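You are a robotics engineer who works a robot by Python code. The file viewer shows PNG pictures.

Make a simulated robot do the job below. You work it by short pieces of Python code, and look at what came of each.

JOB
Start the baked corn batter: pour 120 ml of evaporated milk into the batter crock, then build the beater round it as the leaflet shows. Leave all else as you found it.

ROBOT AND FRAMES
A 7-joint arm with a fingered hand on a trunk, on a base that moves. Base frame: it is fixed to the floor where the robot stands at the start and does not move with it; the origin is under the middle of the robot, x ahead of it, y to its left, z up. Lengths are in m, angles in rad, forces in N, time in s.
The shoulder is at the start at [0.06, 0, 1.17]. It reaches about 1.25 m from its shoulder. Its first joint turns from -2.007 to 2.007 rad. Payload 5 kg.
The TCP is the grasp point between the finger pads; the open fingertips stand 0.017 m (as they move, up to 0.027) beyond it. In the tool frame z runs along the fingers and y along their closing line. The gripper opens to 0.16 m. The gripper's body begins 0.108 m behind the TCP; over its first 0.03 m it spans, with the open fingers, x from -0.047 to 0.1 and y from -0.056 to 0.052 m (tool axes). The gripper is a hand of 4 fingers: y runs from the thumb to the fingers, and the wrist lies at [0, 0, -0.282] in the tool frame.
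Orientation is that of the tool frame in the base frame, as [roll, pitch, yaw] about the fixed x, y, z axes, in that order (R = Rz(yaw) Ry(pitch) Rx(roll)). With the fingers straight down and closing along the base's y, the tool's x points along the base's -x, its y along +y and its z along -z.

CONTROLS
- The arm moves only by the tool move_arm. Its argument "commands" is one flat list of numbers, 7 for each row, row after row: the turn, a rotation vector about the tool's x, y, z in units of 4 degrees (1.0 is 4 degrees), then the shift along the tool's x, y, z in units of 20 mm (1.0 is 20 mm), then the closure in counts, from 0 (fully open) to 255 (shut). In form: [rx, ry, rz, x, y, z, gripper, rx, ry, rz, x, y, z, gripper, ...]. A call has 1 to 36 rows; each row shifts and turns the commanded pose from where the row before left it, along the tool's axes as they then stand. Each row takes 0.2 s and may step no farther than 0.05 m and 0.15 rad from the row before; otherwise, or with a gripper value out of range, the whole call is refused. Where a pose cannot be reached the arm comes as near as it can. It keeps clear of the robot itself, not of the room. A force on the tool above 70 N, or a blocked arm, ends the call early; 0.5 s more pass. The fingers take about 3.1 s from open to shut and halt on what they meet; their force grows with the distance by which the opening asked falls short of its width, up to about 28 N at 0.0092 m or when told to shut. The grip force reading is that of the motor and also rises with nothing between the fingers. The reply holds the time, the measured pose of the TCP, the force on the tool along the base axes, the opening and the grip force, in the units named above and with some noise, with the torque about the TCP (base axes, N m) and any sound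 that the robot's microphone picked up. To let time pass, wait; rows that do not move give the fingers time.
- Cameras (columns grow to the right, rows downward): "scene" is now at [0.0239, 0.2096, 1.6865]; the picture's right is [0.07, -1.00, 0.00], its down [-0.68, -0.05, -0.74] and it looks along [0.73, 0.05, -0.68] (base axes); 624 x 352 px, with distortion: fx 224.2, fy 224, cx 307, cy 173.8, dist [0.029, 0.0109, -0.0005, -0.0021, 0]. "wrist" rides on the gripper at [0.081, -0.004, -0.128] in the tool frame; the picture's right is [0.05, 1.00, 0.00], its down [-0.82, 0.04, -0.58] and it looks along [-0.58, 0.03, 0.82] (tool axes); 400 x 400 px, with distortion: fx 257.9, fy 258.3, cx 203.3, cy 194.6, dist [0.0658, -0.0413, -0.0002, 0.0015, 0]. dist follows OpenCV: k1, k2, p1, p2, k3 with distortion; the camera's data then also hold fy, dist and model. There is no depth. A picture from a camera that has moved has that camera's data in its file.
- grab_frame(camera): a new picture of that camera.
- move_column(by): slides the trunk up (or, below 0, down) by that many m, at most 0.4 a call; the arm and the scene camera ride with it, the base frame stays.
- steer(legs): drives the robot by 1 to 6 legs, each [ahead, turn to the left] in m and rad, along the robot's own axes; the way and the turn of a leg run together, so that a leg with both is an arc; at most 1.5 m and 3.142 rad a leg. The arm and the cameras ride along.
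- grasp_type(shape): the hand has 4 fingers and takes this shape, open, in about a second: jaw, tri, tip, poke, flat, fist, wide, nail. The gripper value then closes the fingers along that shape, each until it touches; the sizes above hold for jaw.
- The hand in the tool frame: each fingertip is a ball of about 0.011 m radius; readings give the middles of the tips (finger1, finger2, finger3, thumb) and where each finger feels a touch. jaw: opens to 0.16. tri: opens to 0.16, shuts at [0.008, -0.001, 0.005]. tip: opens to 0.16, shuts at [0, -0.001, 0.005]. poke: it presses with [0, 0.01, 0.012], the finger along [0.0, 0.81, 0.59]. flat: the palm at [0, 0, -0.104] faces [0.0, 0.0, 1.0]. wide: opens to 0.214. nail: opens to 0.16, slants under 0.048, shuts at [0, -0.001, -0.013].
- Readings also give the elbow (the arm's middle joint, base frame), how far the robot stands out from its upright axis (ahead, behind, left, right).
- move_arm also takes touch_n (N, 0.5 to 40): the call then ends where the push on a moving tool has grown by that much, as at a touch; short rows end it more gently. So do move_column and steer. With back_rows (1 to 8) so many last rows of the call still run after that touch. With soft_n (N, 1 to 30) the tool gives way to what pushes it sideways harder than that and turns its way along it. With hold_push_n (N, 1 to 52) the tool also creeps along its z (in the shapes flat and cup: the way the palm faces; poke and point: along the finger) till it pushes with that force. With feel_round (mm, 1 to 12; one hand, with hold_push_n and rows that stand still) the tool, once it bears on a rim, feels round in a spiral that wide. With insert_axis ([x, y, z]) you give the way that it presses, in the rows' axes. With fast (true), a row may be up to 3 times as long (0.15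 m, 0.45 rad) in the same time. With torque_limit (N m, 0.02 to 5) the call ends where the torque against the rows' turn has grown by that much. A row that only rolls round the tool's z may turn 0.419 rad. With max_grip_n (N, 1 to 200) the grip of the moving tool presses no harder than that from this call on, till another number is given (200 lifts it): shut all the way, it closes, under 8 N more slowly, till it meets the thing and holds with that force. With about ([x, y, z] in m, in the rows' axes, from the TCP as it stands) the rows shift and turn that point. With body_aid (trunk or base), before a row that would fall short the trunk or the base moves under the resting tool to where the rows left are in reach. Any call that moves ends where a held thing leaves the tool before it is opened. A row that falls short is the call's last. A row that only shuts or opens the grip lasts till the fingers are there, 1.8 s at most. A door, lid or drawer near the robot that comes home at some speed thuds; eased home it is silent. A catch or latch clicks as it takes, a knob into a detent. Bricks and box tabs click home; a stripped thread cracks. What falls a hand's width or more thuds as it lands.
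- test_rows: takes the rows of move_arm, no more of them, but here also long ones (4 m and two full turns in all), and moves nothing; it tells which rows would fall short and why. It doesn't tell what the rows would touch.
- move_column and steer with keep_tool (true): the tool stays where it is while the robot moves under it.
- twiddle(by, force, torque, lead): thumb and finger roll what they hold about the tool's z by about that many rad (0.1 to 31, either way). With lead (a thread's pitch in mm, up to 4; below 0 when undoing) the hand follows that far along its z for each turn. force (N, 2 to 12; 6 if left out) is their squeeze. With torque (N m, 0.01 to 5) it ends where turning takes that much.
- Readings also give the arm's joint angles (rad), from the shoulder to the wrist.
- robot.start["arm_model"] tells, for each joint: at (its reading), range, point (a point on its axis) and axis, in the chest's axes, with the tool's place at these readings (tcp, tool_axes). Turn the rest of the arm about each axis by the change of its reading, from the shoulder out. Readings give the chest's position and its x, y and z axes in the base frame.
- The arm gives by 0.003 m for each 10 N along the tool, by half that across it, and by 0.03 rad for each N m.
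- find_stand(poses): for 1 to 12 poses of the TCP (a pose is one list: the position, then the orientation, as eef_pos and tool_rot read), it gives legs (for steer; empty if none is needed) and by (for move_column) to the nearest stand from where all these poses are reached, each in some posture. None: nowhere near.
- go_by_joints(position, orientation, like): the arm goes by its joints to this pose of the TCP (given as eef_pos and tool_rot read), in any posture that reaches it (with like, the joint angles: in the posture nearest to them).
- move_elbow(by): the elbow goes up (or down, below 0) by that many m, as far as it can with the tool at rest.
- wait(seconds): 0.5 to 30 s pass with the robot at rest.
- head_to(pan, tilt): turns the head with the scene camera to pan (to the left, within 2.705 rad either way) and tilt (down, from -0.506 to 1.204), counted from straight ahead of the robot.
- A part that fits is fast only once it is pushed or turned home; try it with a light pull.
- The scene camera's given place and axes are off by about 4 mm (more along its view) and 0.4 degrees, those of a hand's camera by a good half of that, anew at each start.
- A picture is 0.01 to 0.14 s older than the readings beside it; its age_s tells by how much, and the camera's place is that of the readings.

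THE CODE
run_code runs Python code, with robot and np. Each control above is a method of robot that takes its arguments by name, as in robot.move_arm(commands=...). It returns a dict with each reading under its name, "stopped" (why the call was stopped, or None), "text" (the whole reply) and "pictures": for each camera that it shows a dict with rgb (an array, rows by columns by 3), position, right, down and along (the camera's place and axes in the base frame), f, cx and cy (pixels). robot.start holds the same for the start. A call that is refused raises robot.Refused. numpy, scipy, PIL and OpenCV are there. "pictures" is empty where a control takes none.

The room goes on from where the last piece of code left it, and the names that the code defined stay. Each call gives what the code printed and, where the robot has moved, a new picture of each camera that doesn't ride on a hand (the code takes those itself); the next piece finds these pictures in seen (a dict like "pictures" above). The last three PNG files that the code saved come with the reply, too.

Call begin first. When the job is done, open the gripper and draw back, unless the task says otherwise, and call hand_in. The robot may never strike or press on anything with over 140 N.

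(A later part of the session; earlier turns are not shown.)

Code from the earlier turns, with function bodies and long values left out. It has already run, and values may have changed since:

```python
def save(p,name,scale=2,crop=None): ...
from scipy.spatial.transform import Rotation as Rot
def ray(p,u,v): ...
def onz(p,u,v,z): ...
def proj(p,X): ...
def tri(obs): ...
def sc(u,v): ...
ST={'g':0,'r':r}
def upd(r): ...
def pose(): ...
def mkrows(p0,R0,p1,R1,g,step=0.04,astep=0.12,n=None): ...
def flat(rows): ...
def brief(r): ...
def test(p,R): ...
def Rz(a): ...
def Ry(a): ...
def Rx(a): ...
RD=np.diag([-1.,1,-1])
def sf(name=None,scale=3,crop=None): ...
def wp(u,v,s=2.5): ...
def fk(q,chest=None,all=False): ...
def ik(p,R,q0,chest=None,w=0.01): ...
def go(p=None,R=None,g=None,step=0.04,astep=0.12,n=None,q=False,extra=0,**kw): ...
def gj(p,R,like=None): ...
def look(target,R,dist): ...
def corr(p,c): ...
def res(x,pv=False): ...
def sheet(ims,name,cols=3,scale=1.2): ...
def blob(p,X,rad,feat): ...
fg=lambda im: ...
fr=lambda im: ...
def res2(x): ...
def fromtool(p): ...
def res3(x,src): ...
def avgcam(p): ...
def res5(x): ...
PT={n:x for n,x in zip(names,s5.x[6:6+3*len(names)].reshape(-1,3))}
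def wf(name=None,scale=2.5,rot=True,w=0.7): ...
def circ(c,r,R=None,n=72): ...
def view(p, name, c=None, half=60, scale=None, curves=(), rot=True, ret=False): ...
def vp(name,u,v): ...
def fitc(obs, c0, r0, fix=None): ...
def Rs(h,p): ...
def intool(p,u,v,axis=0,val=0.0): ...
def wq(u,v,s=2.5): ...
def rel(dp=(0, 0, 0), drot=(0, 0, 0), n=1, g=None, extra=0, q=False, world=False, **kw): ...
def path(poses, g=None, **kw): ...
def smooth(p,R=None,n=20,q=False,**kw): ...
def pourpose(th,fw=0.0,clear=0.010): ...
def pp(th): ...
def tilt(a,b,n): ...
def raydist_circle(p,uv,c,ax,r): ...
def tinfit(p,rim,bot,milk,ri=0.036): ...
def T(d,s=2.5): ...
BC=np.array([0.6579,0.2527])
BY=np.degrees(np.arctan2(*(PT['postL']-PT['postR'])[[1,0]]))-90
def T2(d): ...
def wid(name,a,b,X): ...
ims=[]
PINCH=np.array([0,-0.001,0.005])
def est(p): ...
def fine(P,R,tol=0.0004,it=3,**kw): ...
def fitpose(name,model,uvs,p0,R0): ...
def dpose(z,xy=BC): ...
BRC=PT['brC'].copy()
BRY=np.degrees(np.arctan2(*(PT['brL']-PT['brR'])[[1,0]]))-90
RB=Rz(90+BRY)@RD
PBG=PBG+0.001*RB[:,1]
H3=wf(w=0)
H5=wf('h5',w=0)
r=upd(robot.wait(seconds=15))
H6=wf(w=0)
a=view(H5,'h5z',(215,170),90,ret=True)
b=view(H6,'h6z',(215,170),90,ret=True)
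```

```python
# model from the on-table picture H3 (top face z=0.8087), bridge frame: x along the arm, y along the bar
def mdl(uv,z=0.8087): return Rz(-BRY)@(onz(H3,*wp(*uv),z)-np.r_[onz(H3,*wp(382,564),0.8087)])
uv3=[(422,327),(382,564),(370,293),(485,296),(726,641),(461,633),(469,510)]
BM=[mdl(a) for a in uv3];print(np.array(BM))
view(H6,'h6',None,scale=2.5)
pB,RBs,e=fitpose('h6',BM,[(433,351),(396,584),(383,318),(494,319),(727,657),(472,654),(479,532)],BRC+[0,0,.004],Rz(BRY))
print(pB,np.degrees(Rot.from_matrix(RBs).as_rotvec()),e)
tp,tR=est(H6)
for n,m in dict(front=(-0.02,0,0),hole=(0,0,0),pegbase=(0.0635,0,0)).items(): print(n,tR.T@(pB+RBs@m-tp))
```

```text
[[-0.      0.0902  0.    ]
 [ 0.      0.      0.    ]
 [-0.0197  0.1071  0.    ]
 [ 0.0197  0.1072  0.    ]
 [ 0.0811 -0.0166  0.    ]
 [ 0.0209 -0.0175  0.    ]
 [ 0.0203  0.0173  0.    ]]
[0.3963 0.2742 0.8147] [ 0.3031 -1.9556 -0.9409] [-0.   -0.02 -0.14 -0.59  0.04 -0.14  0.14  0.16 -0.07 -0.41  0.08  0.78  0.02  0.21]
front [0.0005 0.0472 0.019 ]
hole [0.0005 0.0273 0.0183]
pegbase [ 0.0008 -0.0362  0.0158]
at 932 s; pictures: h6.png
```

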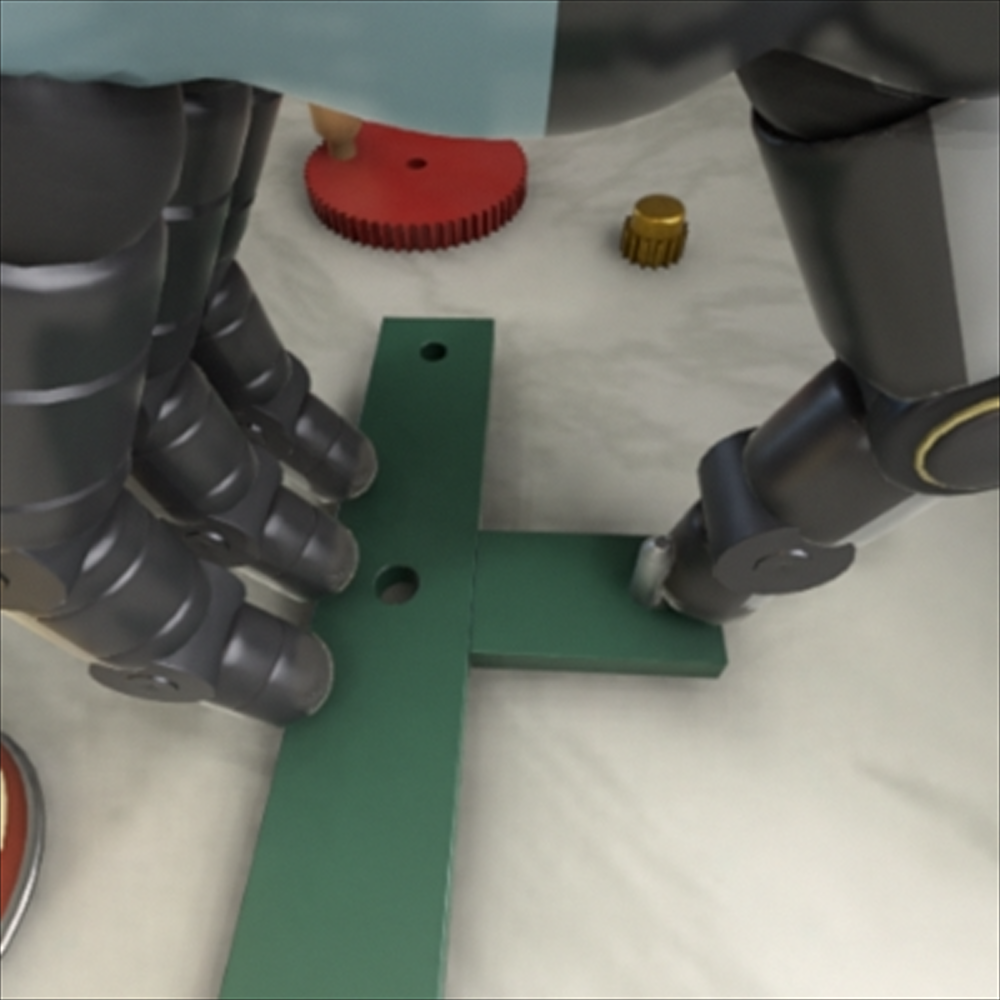

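```python
BinT=(tR.T@(pB-tp),tR.T@RBs)
def toolfor(objp,objR,inT): 
    R=objR@inT[1].T;return np.array(objp)-R@inT[0],R
RBt=Rx(3.8)
Pprop=np.array([0.367,0.368,0.7994+0.00705+0.0095])
p,R=toolfor([0.392,0.285,0.828],Rz(0),BinT);smooth(p,R,n=10,q=True)
p,R=toolfor(Pprop+[0,0,0.009],RBt,BinT);smooth(p,R,n=20)
H7=wf('h7')
```

```text
time=938.0 | eef_pos=[0.3956, 0.3679, 0.8442] | tool_rot=[3.1, 0.059, -1.569] | wrist_force=[1.1, -0.7, -3.7] | moment=[-0.01, -0.02, 0.03] | gripper_width=0.0727 | gripper_force=18.0 | joint angles=[0.122, 0.702, 0.522, 2.189, -0.665, 0.428, -2.238] | STOP: None
    ['touch: [[0.0314, 0.0471, 0.019], [0.0012, 0.0469, 0.0192], [-0.0301, 0.0465, 0.0199], [0.0004, -0.0408, 0.0053]]', "joints allow a turn about the tool's z of: [6.283, -1.222]"]
at 939 s; pictures: scene, h7.png
```

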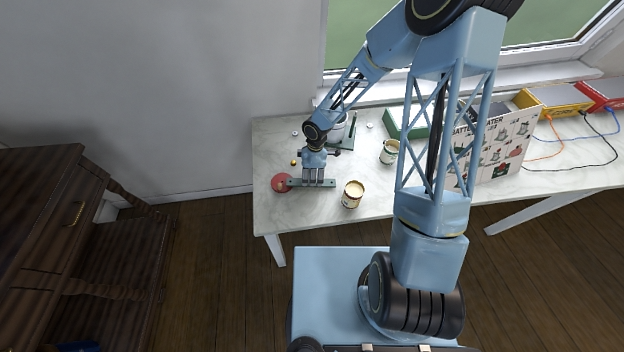

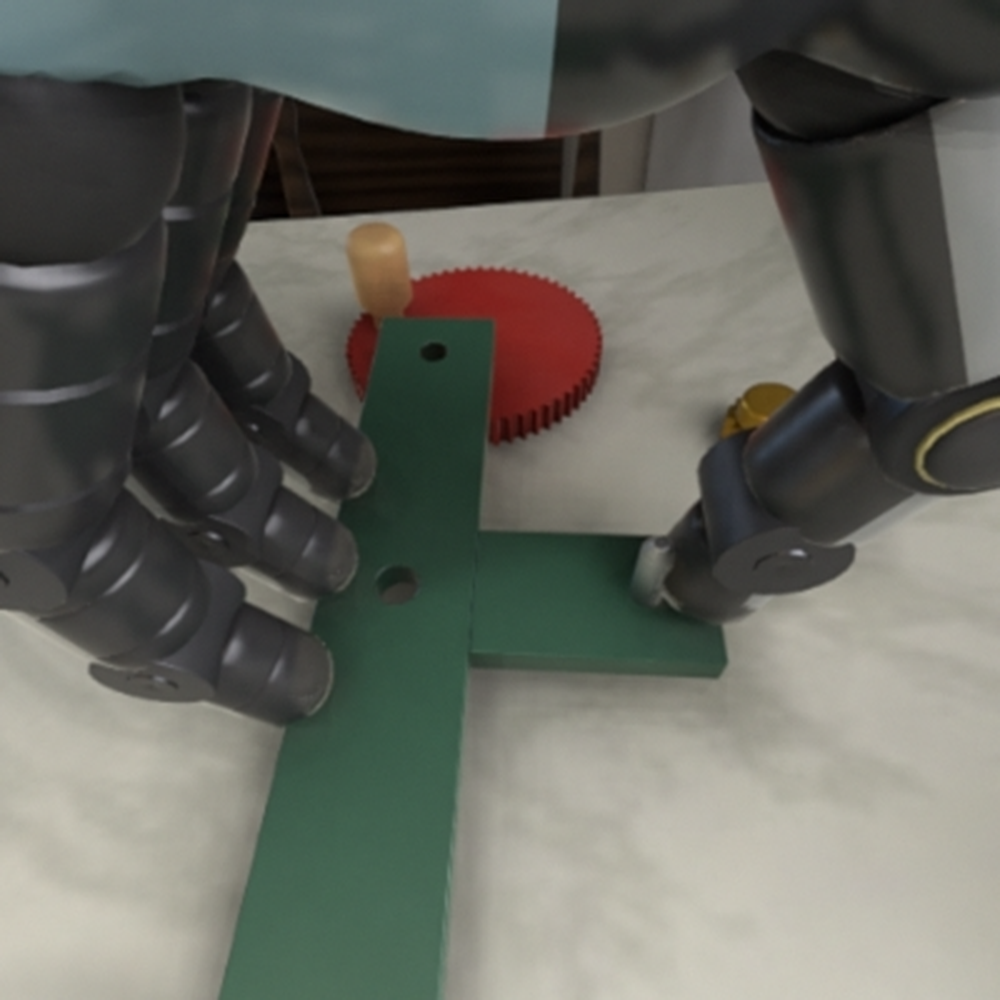

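```python
r=rel((0,0,-0.014),world=True,n=14,touch_n=2.5)
r=upd(robot.wait(seconds=2));print(r['mean force'],r['moment'])
if r['mean force'][2]<-1.2:
    rel((0,0,-0.0008),world=True,q=True);r=upd(robot.wait(seconds=2));print(r['mean force'],r['moment'])
rel(g=128,extra=1,q=True);rel((0,0,-0.002),g=110,q=True);rel(g=62,extra=2)
H8=wf('h8')
```

```text
time=941.6 | eef_pos=[0.3959, 0.368, 0.8335] | tool_rot=[3.102, 0.061, -1.57] | wrist_force=[0.6, 0.0, -2.6] | moment=[0.04, -0.02, 0.0] | gripper_width=0.0726 | gripper_force=18.2 | joint angles=[0.108, 0.717, 0.504, 2.185, -0.681, 0.41, -2.225] | STOP: stopped in row 12: the force on the tool changed by as much as was asked; the commanded pose now lies on the row's line, as far along as the tool got
    ['touch: [[0.031, 0.0466, 0.0184], [0.0018, 0.0463, 0.0193], [-0.0292, 0.0462, 0.0189], [0.0007, -0.0408, 0.0054]]', "joints allow a turn about the tool's z of: [6.283, -1.222]", "stopped in row 12: the force on the tool changed by as much as was asked; the commanded pose now lies on the row's line, as far along as the tool got"]
[0.06, 0.05, -2.8] [0.03, -0.06, 0.0]
[-0.09, -0.31, 0.48] [0.03, -0.06, 0.02]
time=949.7 | eef_pos=[0.3951, 0.3679, 0.8338] | tool_rot=[3.098, 0.062, -1.57] | wrist_force=[-0.5, 0.4, -0.6] | moment=[0.0, 0.02, -0.02] | gripper_width=0.1188 | gripper_force=0.0 | joint angles=[0.112, 0.716, 0.506, 2.187, -0.679, 0.414, -2.227] | STOP: None
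    ['mean force: [-0.08, -0.03, 0.09]', "joints allow a turn about the tool's z of: [6.283, -1.222]"]
at 950 s; pictures: scene, h8.png
```

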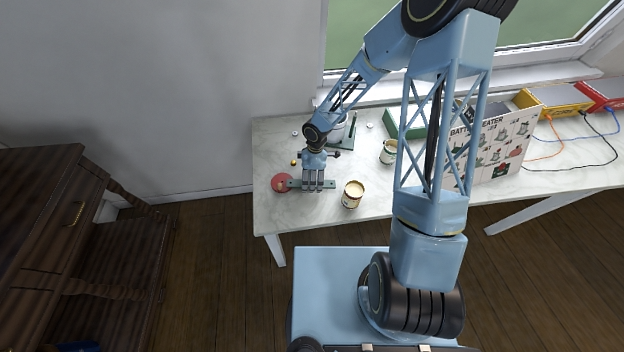

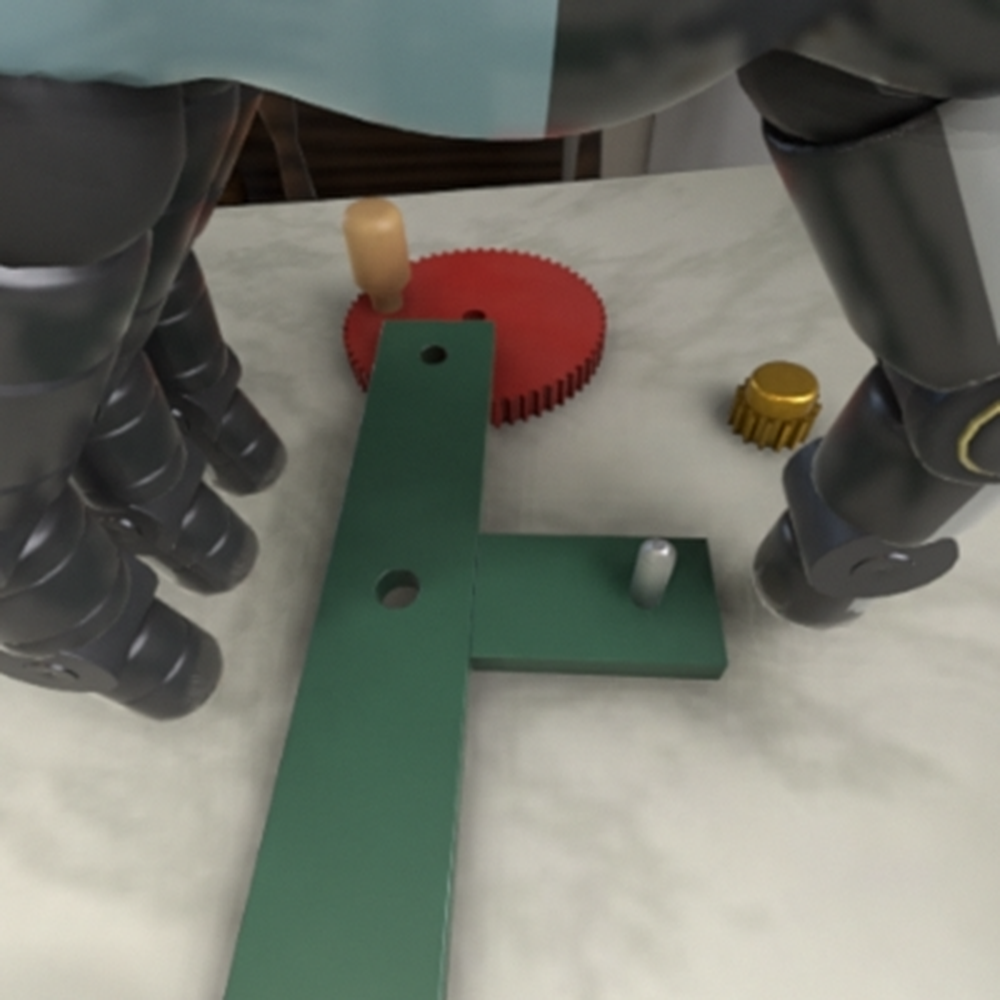

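```python
view(H8,'h8',None,scale=2.5)
pB,RBs,e=fitpose('h8',BM,[(433,354),(397,588),(383,321),(495,322),(727,660),(472,658),(479,534)],Pprop,RBt)
print(pB,np.degrees(Rot.from_matrix(RBs).as_rotvec()),e)
tp,tR=est(H8)
Rw=RBs@Ry(0.7)@Rz(90)@RD
Pw=pB-Rw@np.array([0,0.0295,0.0025])
print(tR.T@(Pw-tp),np.degrees(Rot.from_matrix(tR.T@Rw).as_rotvec()))
d=tR.T@(Pw-tp)
rel((d[0],d[1],0),np.degrees(Rot.from_matrix(tR.T@Rw).as_rotvec()),n=3,q=True)
r=rel((0,0,d[2]),n=16,touch_n=3)
H9=wf('h9');print(ST['r'].get('touch'))
```

```text
[0.3673 0.3671 0.8155] [ 3.7014 -0.0599 -0.1454] [-0.13 -0.    0.08 -0.41 -0.14 -0.18  0.46  0.32 -0.13 -0.43 -0.02  0.98 -0.06 -0.29]
[ 0.0012 -0.0022  0.0157] [ 1.8424 -0.2784  0.2421]
time=955.1 | eef_pos=[0.3969, 0.3675, 0.8193] | tool_rot=[3.127, 0.067, -1.567] | wrist_force=[-0.7, -0.1, 0.7] | moment=[-0.01, 0.02, -0.01] | gripper_width=0.1194 | gripper_force=0.0 | joint angles=[0.07, 0.73, 0.452, 2.197, -0.723, 0.346, -2.187] | STOP: None
    ['touch: [[0.0377, 0.0753, 0.0181], -, -, -]', "joints allow a turn about the tool's z of: [6.283, -1.222]"]
[[0.0377, 0.0761, 0.0181], None, None, None]
at 956 s; pictures: scene, h8.png, h9.png
```

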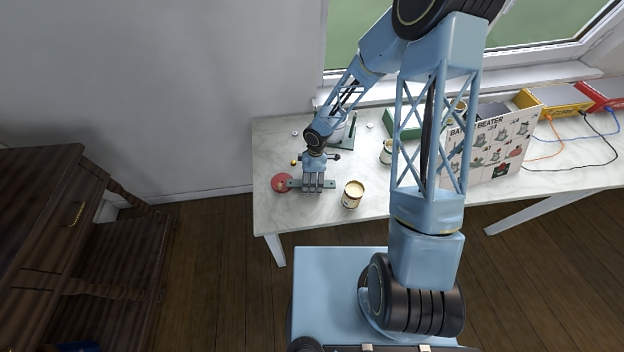

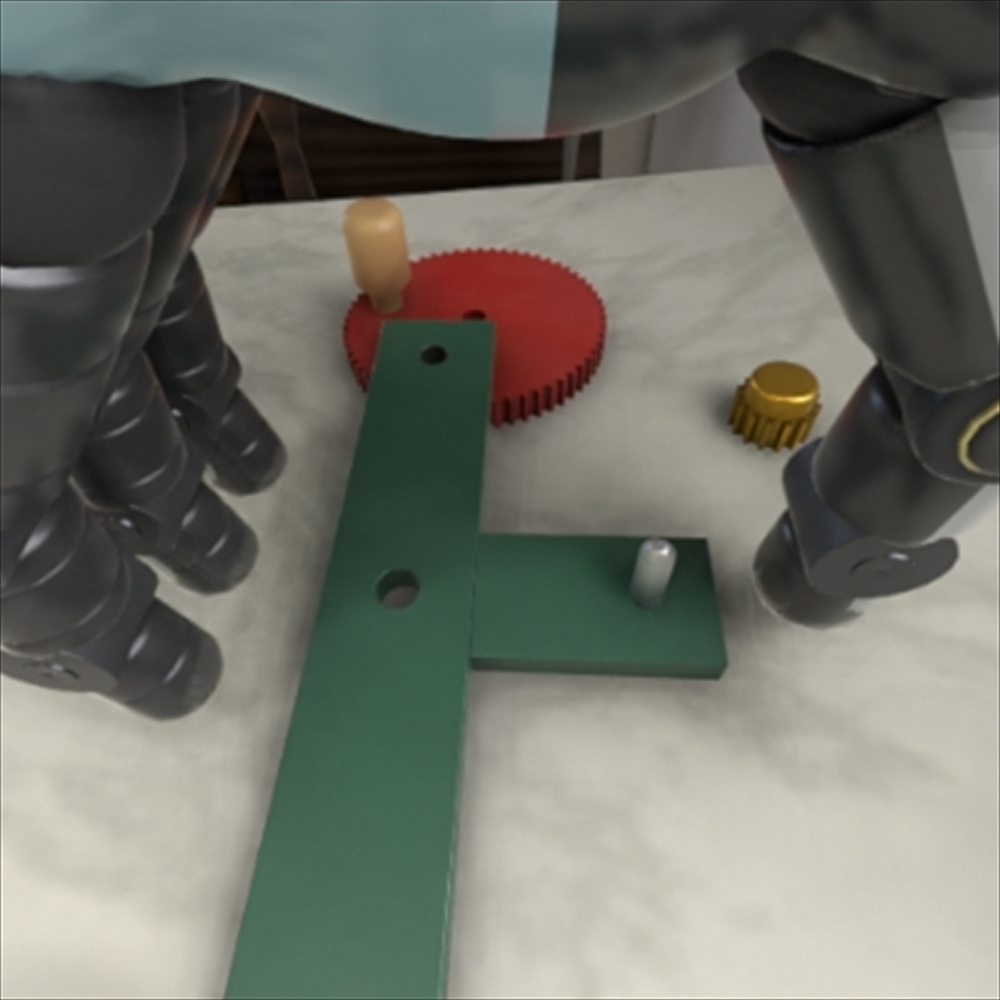

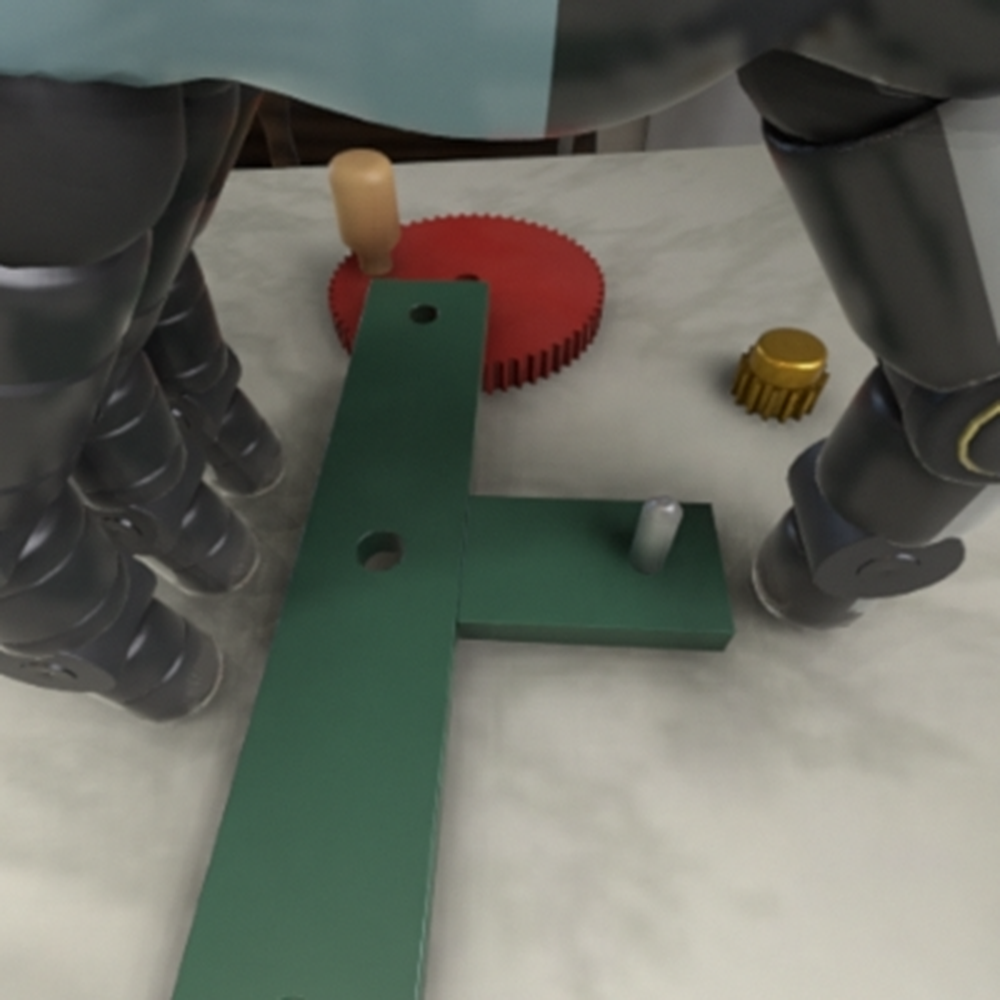

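```python
r=rel(g=255,extra=5,max_grip_n=6)
r=rel(g=255,extra=3,max_grip_n=16);print(r['fingertips'])
H10=wf()
r=rel((0,0,0.015),n=5,world=True)
r=upd(robot.wait(seconds=6));print(r['mean force'],r['moment'],r['gripper_width'],r.get('touch'))
H11=wf('h11',w=0)
```

```text
time=958.4 | eef_pos=[0.3968, 0.3675, 0.8197] | tool_rot=[3.131, 0.064, -1.568] | wrist_force=[-0.7, 0.5, 1.7] | moment=[-0.09, 0.16, 0.01] | gripper_width=0.0964 | gripper_force=6.0 | joint angles=[0.065, 0.726, 0.449, 2.199, -0.724, 0.344, -2.182] | STOP: None
    ['mean force: [-0.73, -0.09, 1.71]', 'touch: [[0.0339, 0.0565, 0.014], [0.0004, 0.0497, 0.0058], [-0.03, 0.049, 0.0059], [-0.0002, -0.0522, 0.0041]]', "joints allow a turn about the tool's z of: [6.283, -1.222]"]
time=959.3 | eef_pos=[0.3966, 0.3675, 0.8198] | tool_rot=[3.131, 0.064, -1.568] | wrist_force=[-1.2, 0.6, 1.5] | moment=[-0.11, 0.16, -0.03] | gripper_width=0.0945 | gripper_force=16.2 | joint angles=[0.063, 0.726, 0.447, 2.199, -0.724, 0.342, -2.182] | STOP: None
    ['mean force: [-0.75, 0.16, 1.95]', 'touch: [[0.033, 0.0529, 0.01], [0.0001, 0.0492, 0.0065], [-0.0305, 0.0492, 0.0066], [0.0001, -0.0524, 0.0043]]', "joints allow a turn about the tool's z of: [6.283, -1.222]"]
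[[0.0296, 0.0578, 0.0057], [-0.0001, 0.0569, 0.006], [-0.0301, 0.0585, 0.0059], [-0.0004, -0.0623, 0.0038]]
time=961.4 | eef_pos=[0.3967, 0.3671, 0.835] | tool_rot=[3.137, 0.068, -1.565] | wrist_force=[-0.2, 0.0, -3.6] | moment=[-0.01, -0.04, -0.02] | gripper_width=0.0937 | gripper_force=16.2 | joint angles=[0.087, 0.702, 0.475, 2.208, -0.712, 0.36, -2.194] | STOP: None
    ['touch: [[0.0299, 0.0488, 0.0065], [-0.0001, 0.0494, 0.0058], [-0.03, 0.0488, 0.0054], [-0.0004, -0.0523, 0.0039]]', "joints allow a turn about the tool's z of: [6.283, -1.222]"]
[0.12, -0.18, -3.0] [-0.02, -0.06, -0.01] 0.0937 [[0.0305, 0.0493, 0.0063], [-0.0001, 0.0491, 0.0058], [-0.0308, 0.049, 0.0067], [0.0002, -0.0533, 0.0049]]
at 967 s; pictures: scene, h11.png
```

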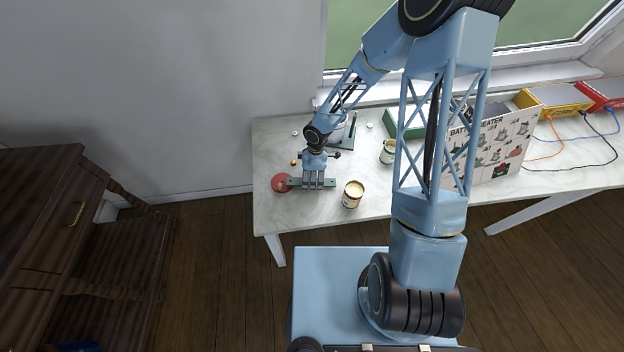

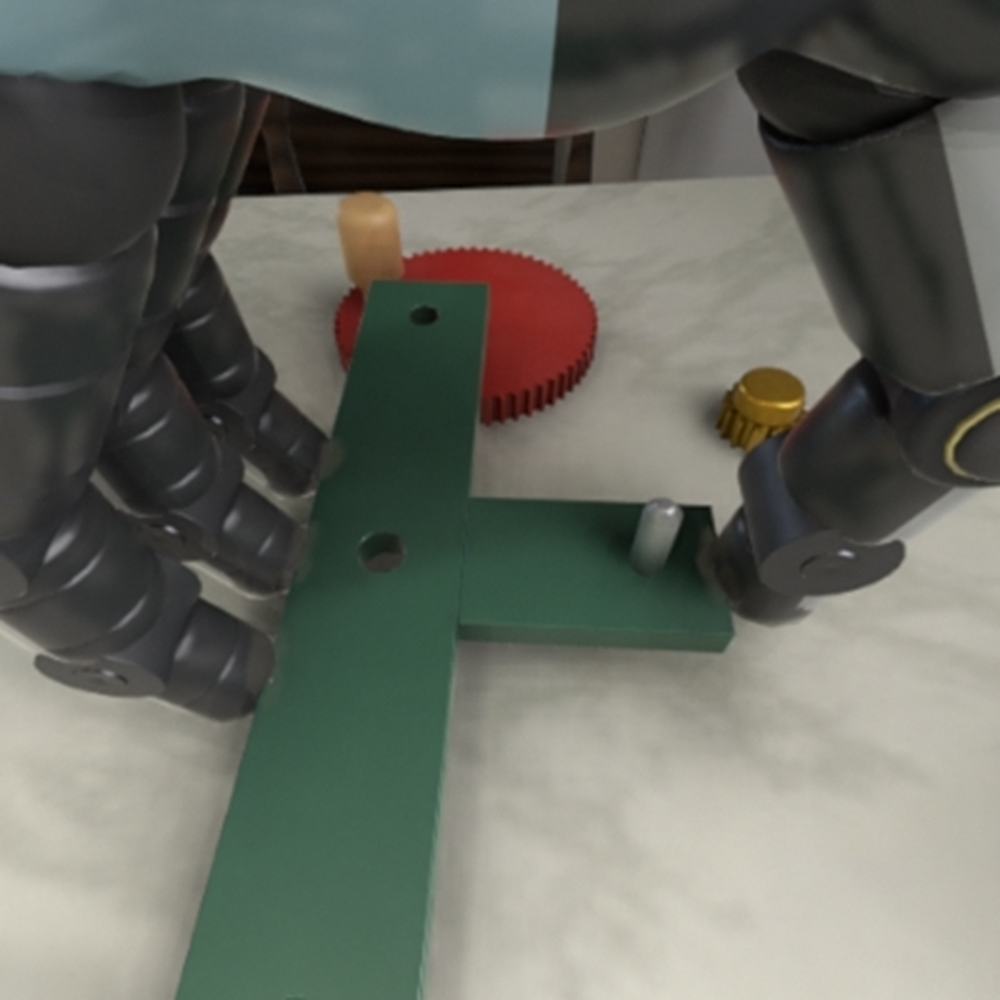

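```python
view(H11,'h11',None,scale=2.5)
pB,RBs,e=fitpose('h11',BM,[(424,315),(381,552),(371,281),(489,283),(734,634),(459,625),(470,497)],Pprop+[0,0,.015],RBt)
print(pB,np.degrees(Rot.from_matrix(RBs).as_rotvec()),e)
tp,tR=est(H11);BinT=(tR.T@(pB-tp),tR.T@RBs);print(BinT)
p,R=toolfor([0.40,0.35,1.03],Rz(-3),BinT);smooth(p,R,n=18,q=True)
ex=Rz(BY)[:,0];ey=Rz(BY)[:,1]
p,R=toolfor(np.r_[BC,1.03]-0.04*ex,Rz(BY),BinT);smooth(p,R,n=20)
p,R=toolfor(np.r_[BC,0.996]-0.036*ex,Rz(BY),BinT);go(p,R,step=0.006,touch_n=2)
J1=wf()
stud=lambda P:np.array([P,P-[0,0,0.023]])
view(J1,'j1',None,scale=2.5,curves=[stud(PT['postL']),stud(PT['postR']),[np.r_[BC,0.9795]]])
```

```text
[0.3679 0.3671 0.8309] [ 3.629  -0.3755 -0.2136] [-0.05  0.24  0.51 -0.35 -0.29  0.25  0.1  -0.2  -0.07  0.14 -0.35  0.58  0.12 -0.68]
(array([0.0002, 0.0295, 0.0031]), array([[ 0.0091, -0.9999, -0.0037],
       [-1.    , -0.0091,  0.0112],
       [-0.0113,  0.0036, -1.    ]]))
time=975.4 | eef_pos=[0.6487, 0.2559, 1.0337] | tool_rot=[3.134, -0.001, -1.764] | wrist_force=[0.0, -0.1, -3.4] | moment=[0.01, -0.04, -0.03] | gripper_width=0.0936 | gripper_force=16.4 | joint angles=[0.321, 0.73, 0.634, 1.532, -0.469, 1.044, -2.525] | STOP: None
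    ['touch: [[0.03, 0.0494, 0.0058], [0.0003, 0.0486, 0.0063], [-0.03, 0.0481, 0.0061], [0.0001, -0.0533, 0.0039]]', "joints allow a turn about the tool's z of: [6.283, -0.873]"]
time=977.4 | eef_pos=[0.6508, 0.2545, 0.9984] | tool_rot=[3.136, -0.001, -1.772] | wrist_force=[0.3, -0.9, -3.5] | moment=[-0.01, -0.06, 0.0] | gripper_width=0.0936 | gripper_force=15.9 | joint angles=[0.307, 0.77, 0.611, 1.543, -0.494, 0.993, -2.505] | STOP: None
    ['touch: [[0.0299, 0.0483, 0.0053], [-0.0002, 0.049, 0.0061], [-0.0304, 0.0491, 0.0062], [0.0001, -0.0527, 0.0045]]', "joints allow a turn about the tool's z of: [6.283, -0.873]"]
at 978 s; pictures: scene, h11.png, j1.png
```

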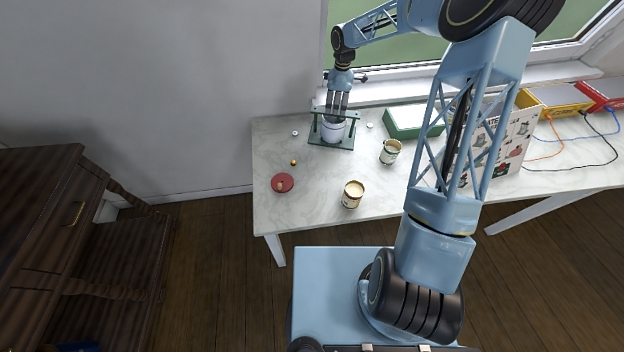

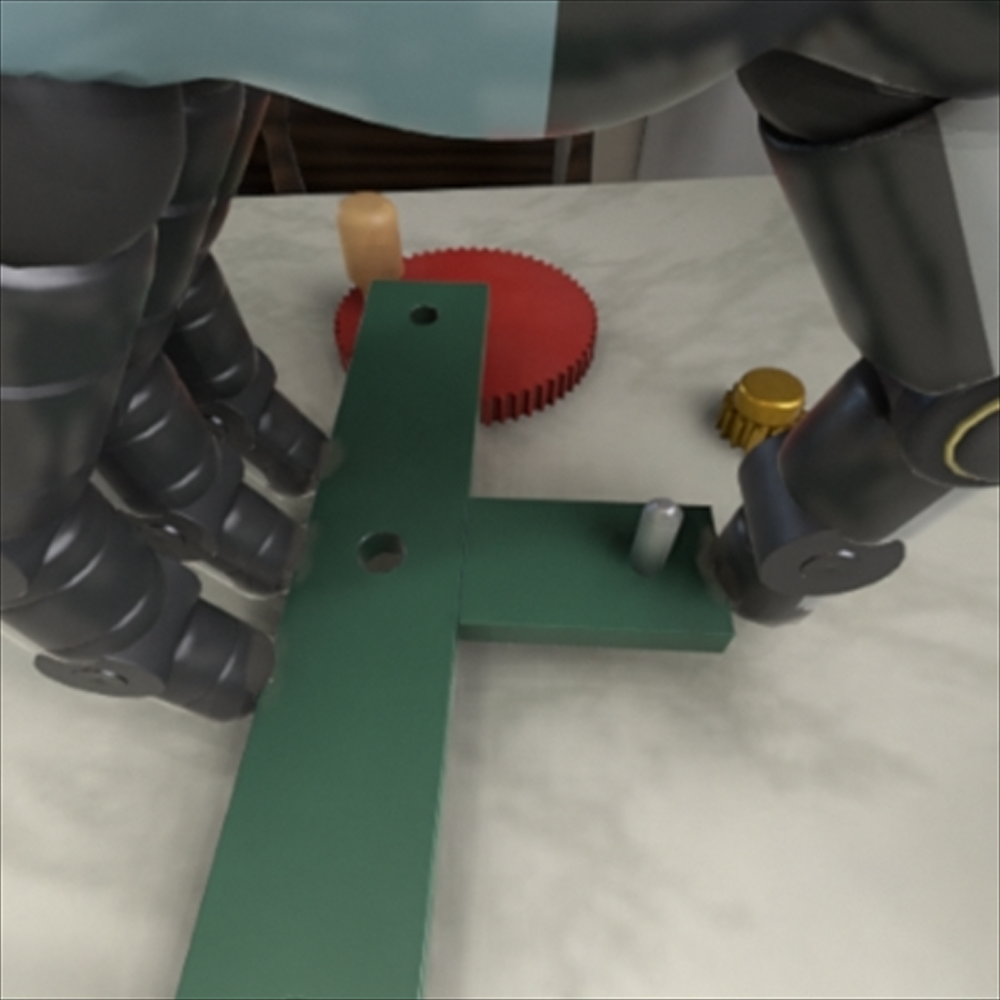

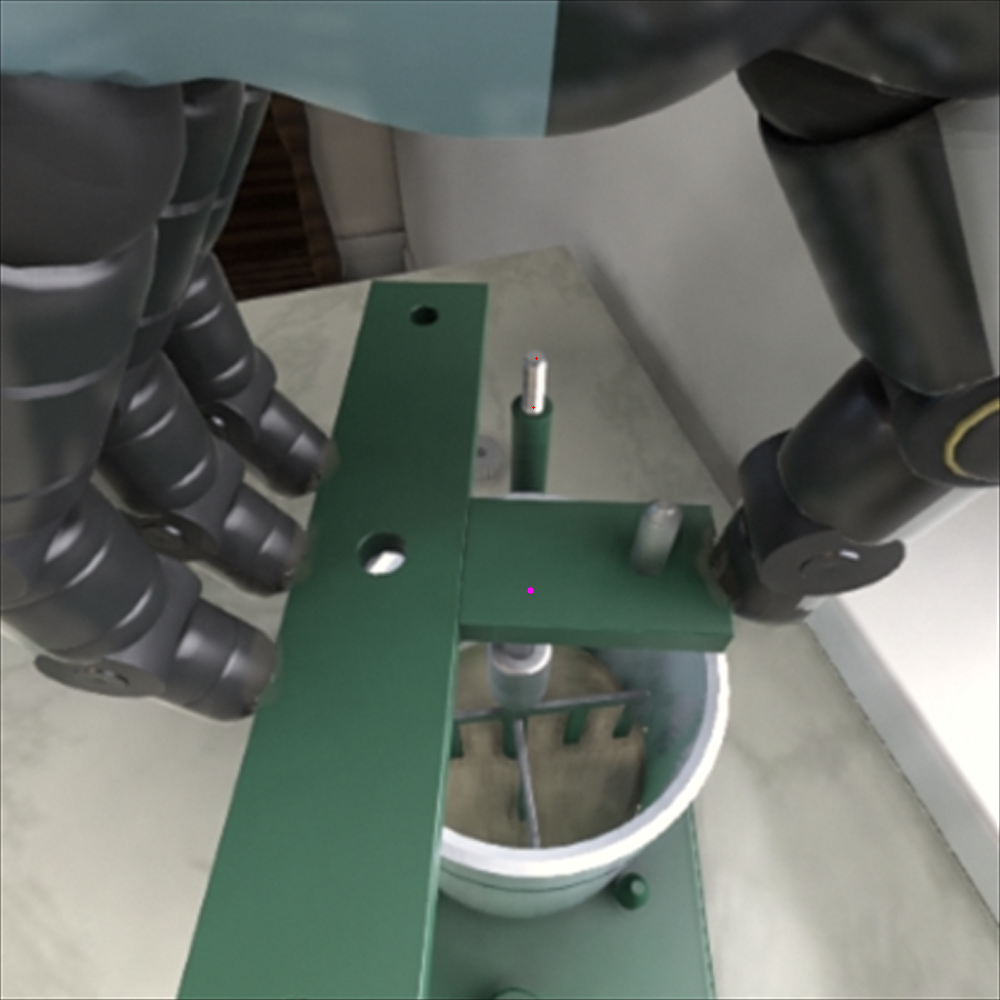

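```python
def step_to(P,R,frm,**kw):
    p,Rr=est(frm);d=np.array(P)-p;rv=Rot.from_matrix(R@Rr.T).as_rotvec()
    print('step',d*1000,np.degrees(rv))
    return rel(d,np.degrees(rv),world=True,n=max(2,int(np.linalg.norm(d)/0.004)),q=True,**kw)
PBr,RBr=toolfor(np.r_[BC,0.9925],Rz(BY),BinT)
step_to(PBr,RBr,J1,touch_n=2)
J2=wf();p,Rr=est(J2);print((PBr-p)*1000,np.degrees(Rot.from_matrix(RBr@Rr.T).as_rotvec()))
pegs=np.array([np.r_[PT[k][:2],0.833] for k in ('pegBR','pegFR')])
view(J2,'j2',None,scale=2.5,curves=[stud(PT['postL']),stud(PT['postR']),[np.r_[BC,0.9795]],pegs,np.array([PT['nutL_']])])
view(J1,'j1',None,scale=2.5,curves=[stud(PT['postL']),stud(PT['postR']),[np.r_[BC,0.9795]],pegs,np.array([PT['nutL_']])])
```

```text
step [36.1072 -6.9494 -3.1116] [0.3363 0.2029 0.0653]
[-0.0558  0.7365  0.2478] [-0.1396 -0.2121  0.0356]
at 981 s; pictures: scene, j2.png, j1.png
```

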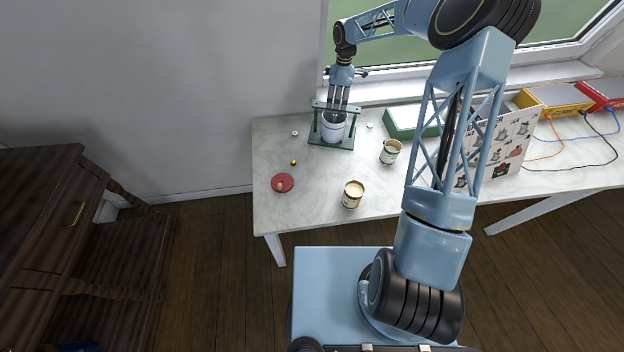

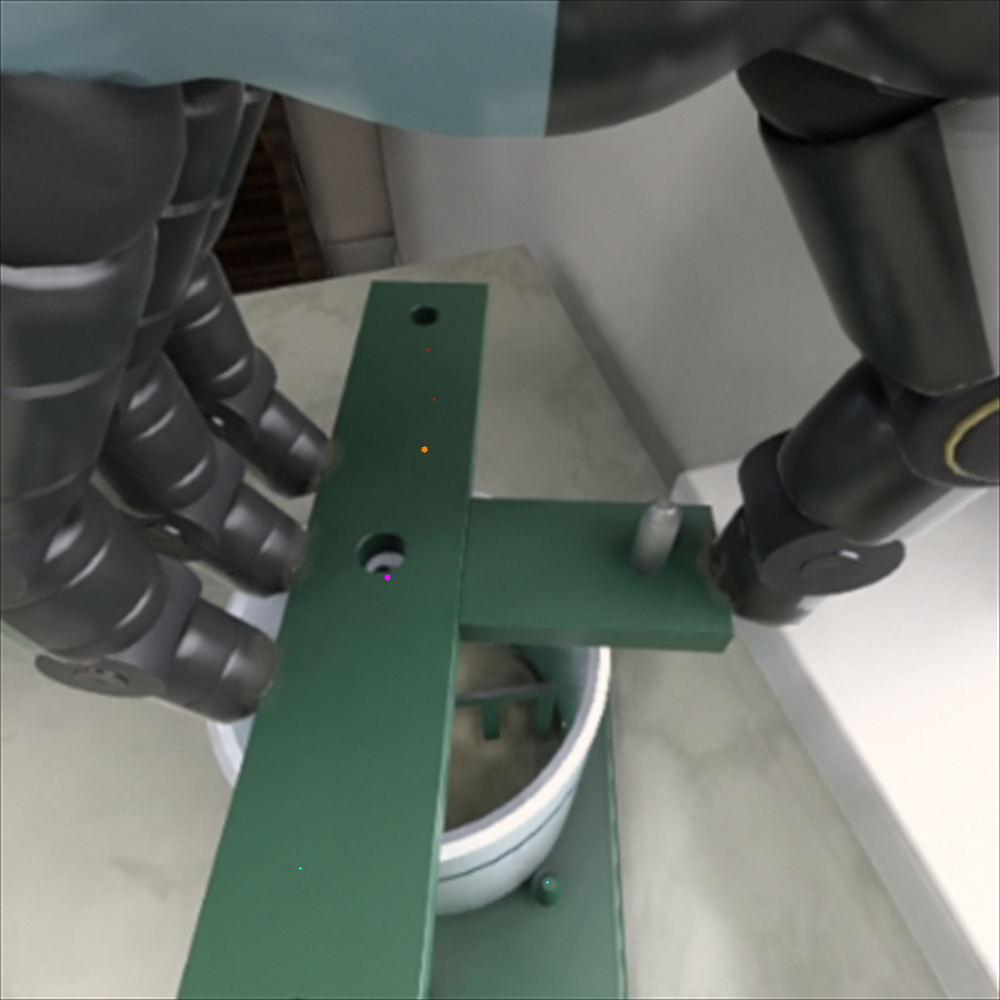

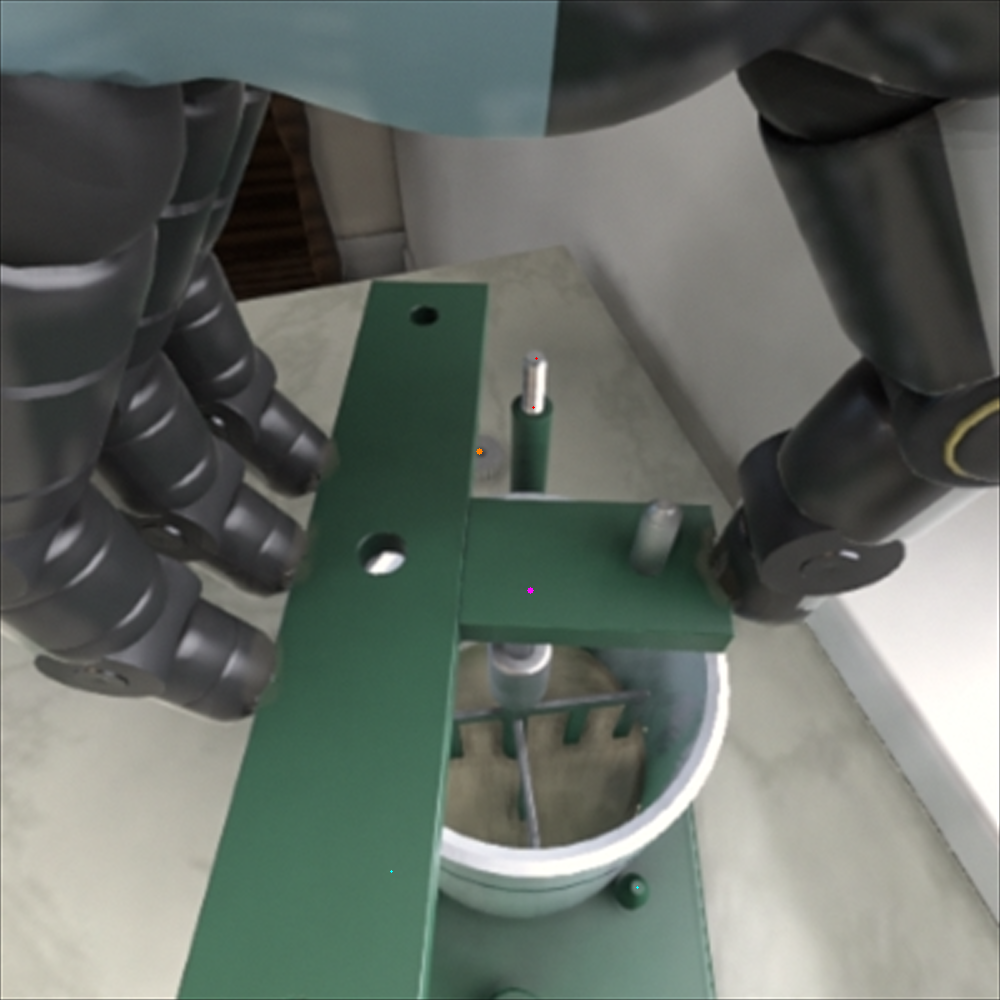

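```python
rel((0,0.0004,0),world=True,q=True)
r=rel((0,0,-0.031),world=True,n=31,touch_n=2.5)
r=upd(robot.wait(seconds=2));print(r['mean force'],r['moment'],r['eef_pos'])
J3=wf('j3',w=0)
```

```text
time=988.0 | eef_pos=[0.6873, 0.2472, 0.969] | tool_rot=[3.125, 0.007, -1.774] | wrist_force=[0.3, 0.0, -3.4] | moment=[-0.03, -0.05, -0.01] | gripper_width=0.0936 | gripper_force=16.4 | joint angles=[0.286, 0.864, 0.592, 1.431, -0.508, 1.018, -2.532] | STOP: stopped in row 29: the force on the tool changed by as much as was asked; the commanded pose now lies on the row's line, as far along as the tool got
    ['touch: [[0.0304, 0.0492, 0.0058], [0.0003, 0.0493, 0.006], [-0.0295, 0.0488, 0.0061], [-0.0002, -0.0522, 0.0041]]', "joints allow a turn about the tool's z of: [6.283, -0.698]", "stopped in row 29: the force on the tool changed by as much as was asked; the commanded pose now lies on the row's line, as far along as the tool got"]
[-0.23, 0.15, -2.15] [-0.02, -0.02, 0.0] [0.6873, 0.2472, 0.969]
at 990 s; pictures: scene, j3.png
```

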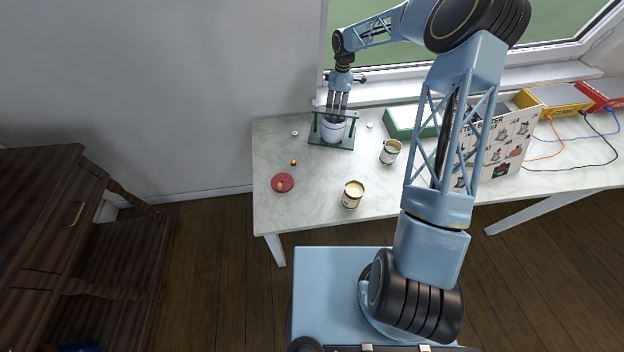

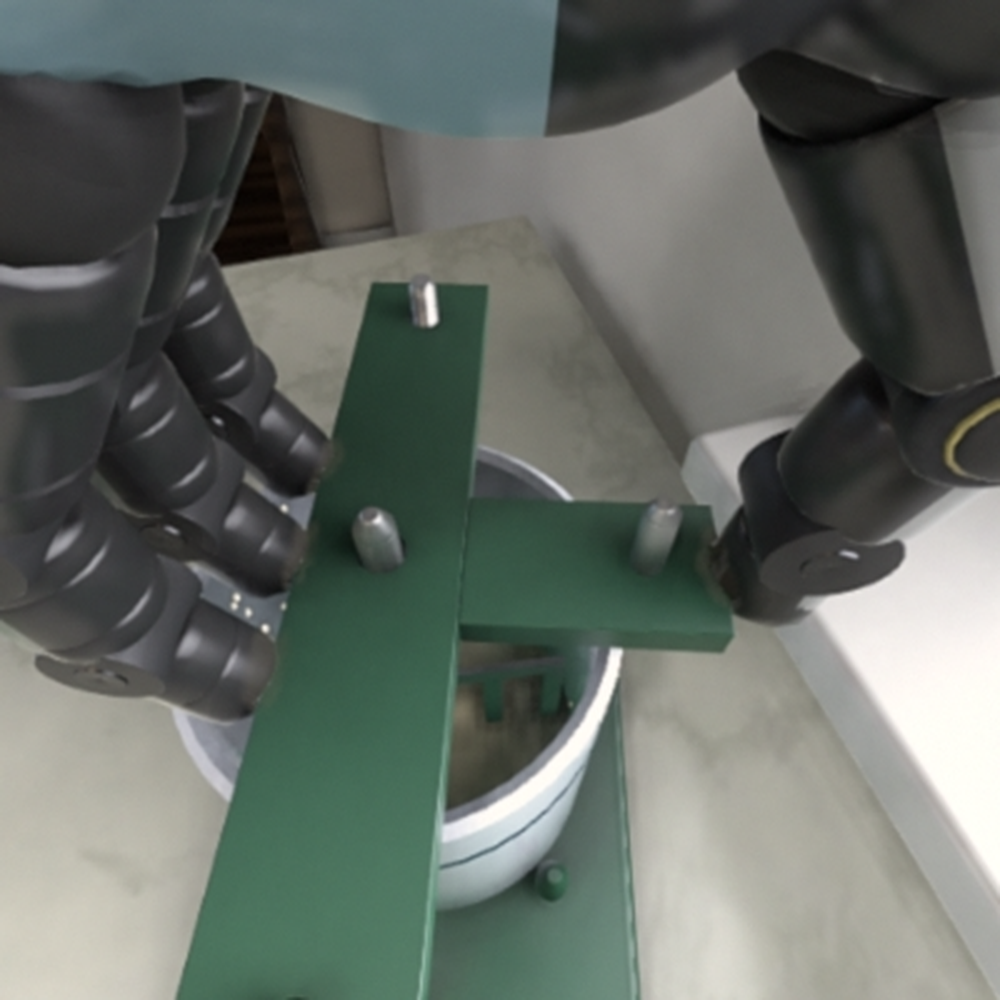

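```python
rel((0,0,-0.0008),world=True,q=True);r=upd(robot.wait(seconds=2));print(r['mean force'],r['moment'],r['eef_pos'])
rel(g=95,extra=1,q=True);rel(g=55,extra=1,q=True)
J4=wf()
rel((0,0,0.08),world=True,n=8,q=True)
go((0.60,0.265,1.04),Rz(BY)@Ry(5)@RD,q=True,g=0)
J5=wf();view(J5,'j5',np.r_[BC,0.97],130,curves=[[np.r_[BC,0.9795]],[PT['postR']],[PT['postL']]])
```

```text
[-0.42, -0.07, -0.11] [0.01, 0.04, 0.01] [0.6874, 0.2472, 0.9689]
at 1002 s; pictures: scene, j5.png
```

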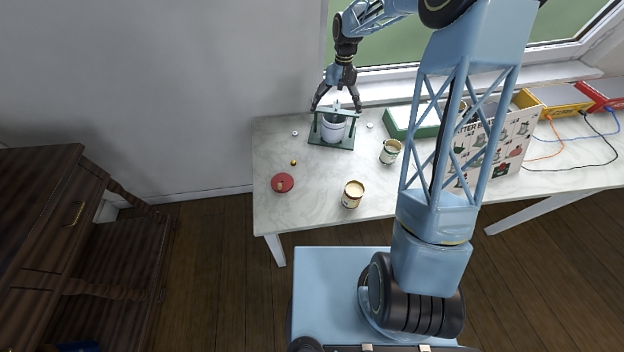

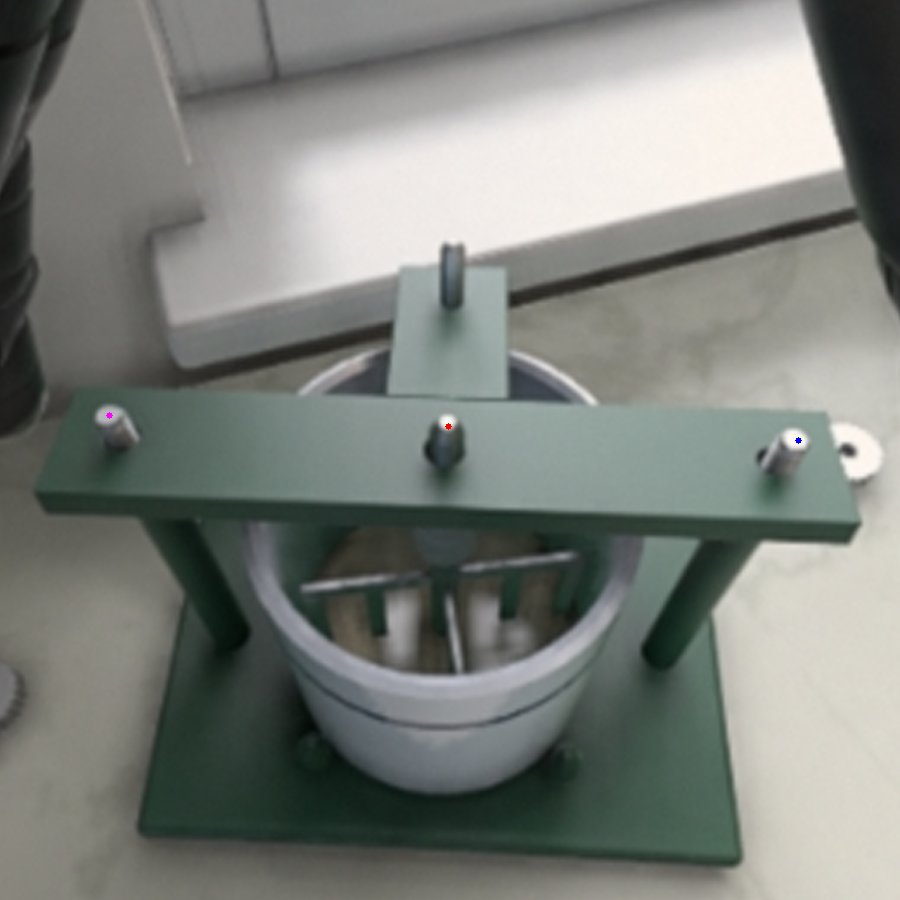

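```python
view(J4,'j4',None,scale=2.5)
go((0.62,0.46,1.06),Rz(-45)@RD,q=True)
r=upd(robot.grasp_type(shape='tip'));ST['g']=0
rel(g=180,extra=2,q=True)
RN=Rz(-45)@RD
NL=np.array([0.6678,0.4436,0.8123])
go(NL*[1,1,0]+[0,0,1.0]-RN@PINCH*[1,1,0],RN,q=True)
go(NL*[1,1,0]+[0,0,0.85]-RN@PINCH*[1,1,0],RN,step=0.01,touch_n=3)
N1=wf();view(N1,'n1',NL,70,curves=[circ(NL,0.015),[NL]])
sf('s',8,(255,75,365,185))
```

```text
time=1014.9 | eef_pos=[0.67, 0.4457, 0.8518] | tool_rot=[3.138, 0.0, 2.357] | wrist_force=[0.0, -0.3, 0.6] | moment=[0.0, 0.0, -0.03] | gripper_width=0.0473 | gripper_force=0.1 | joint angles=[-0.25, 0.96, 0.136, 1.381, -0.15, 0.808, -0.363] | STOP: None
    ["joints allow a turn about the tool's z of: [4.014, -3.142]"]
at 1016 s; pictures: scene, j4.png, n1.png, s.png
```

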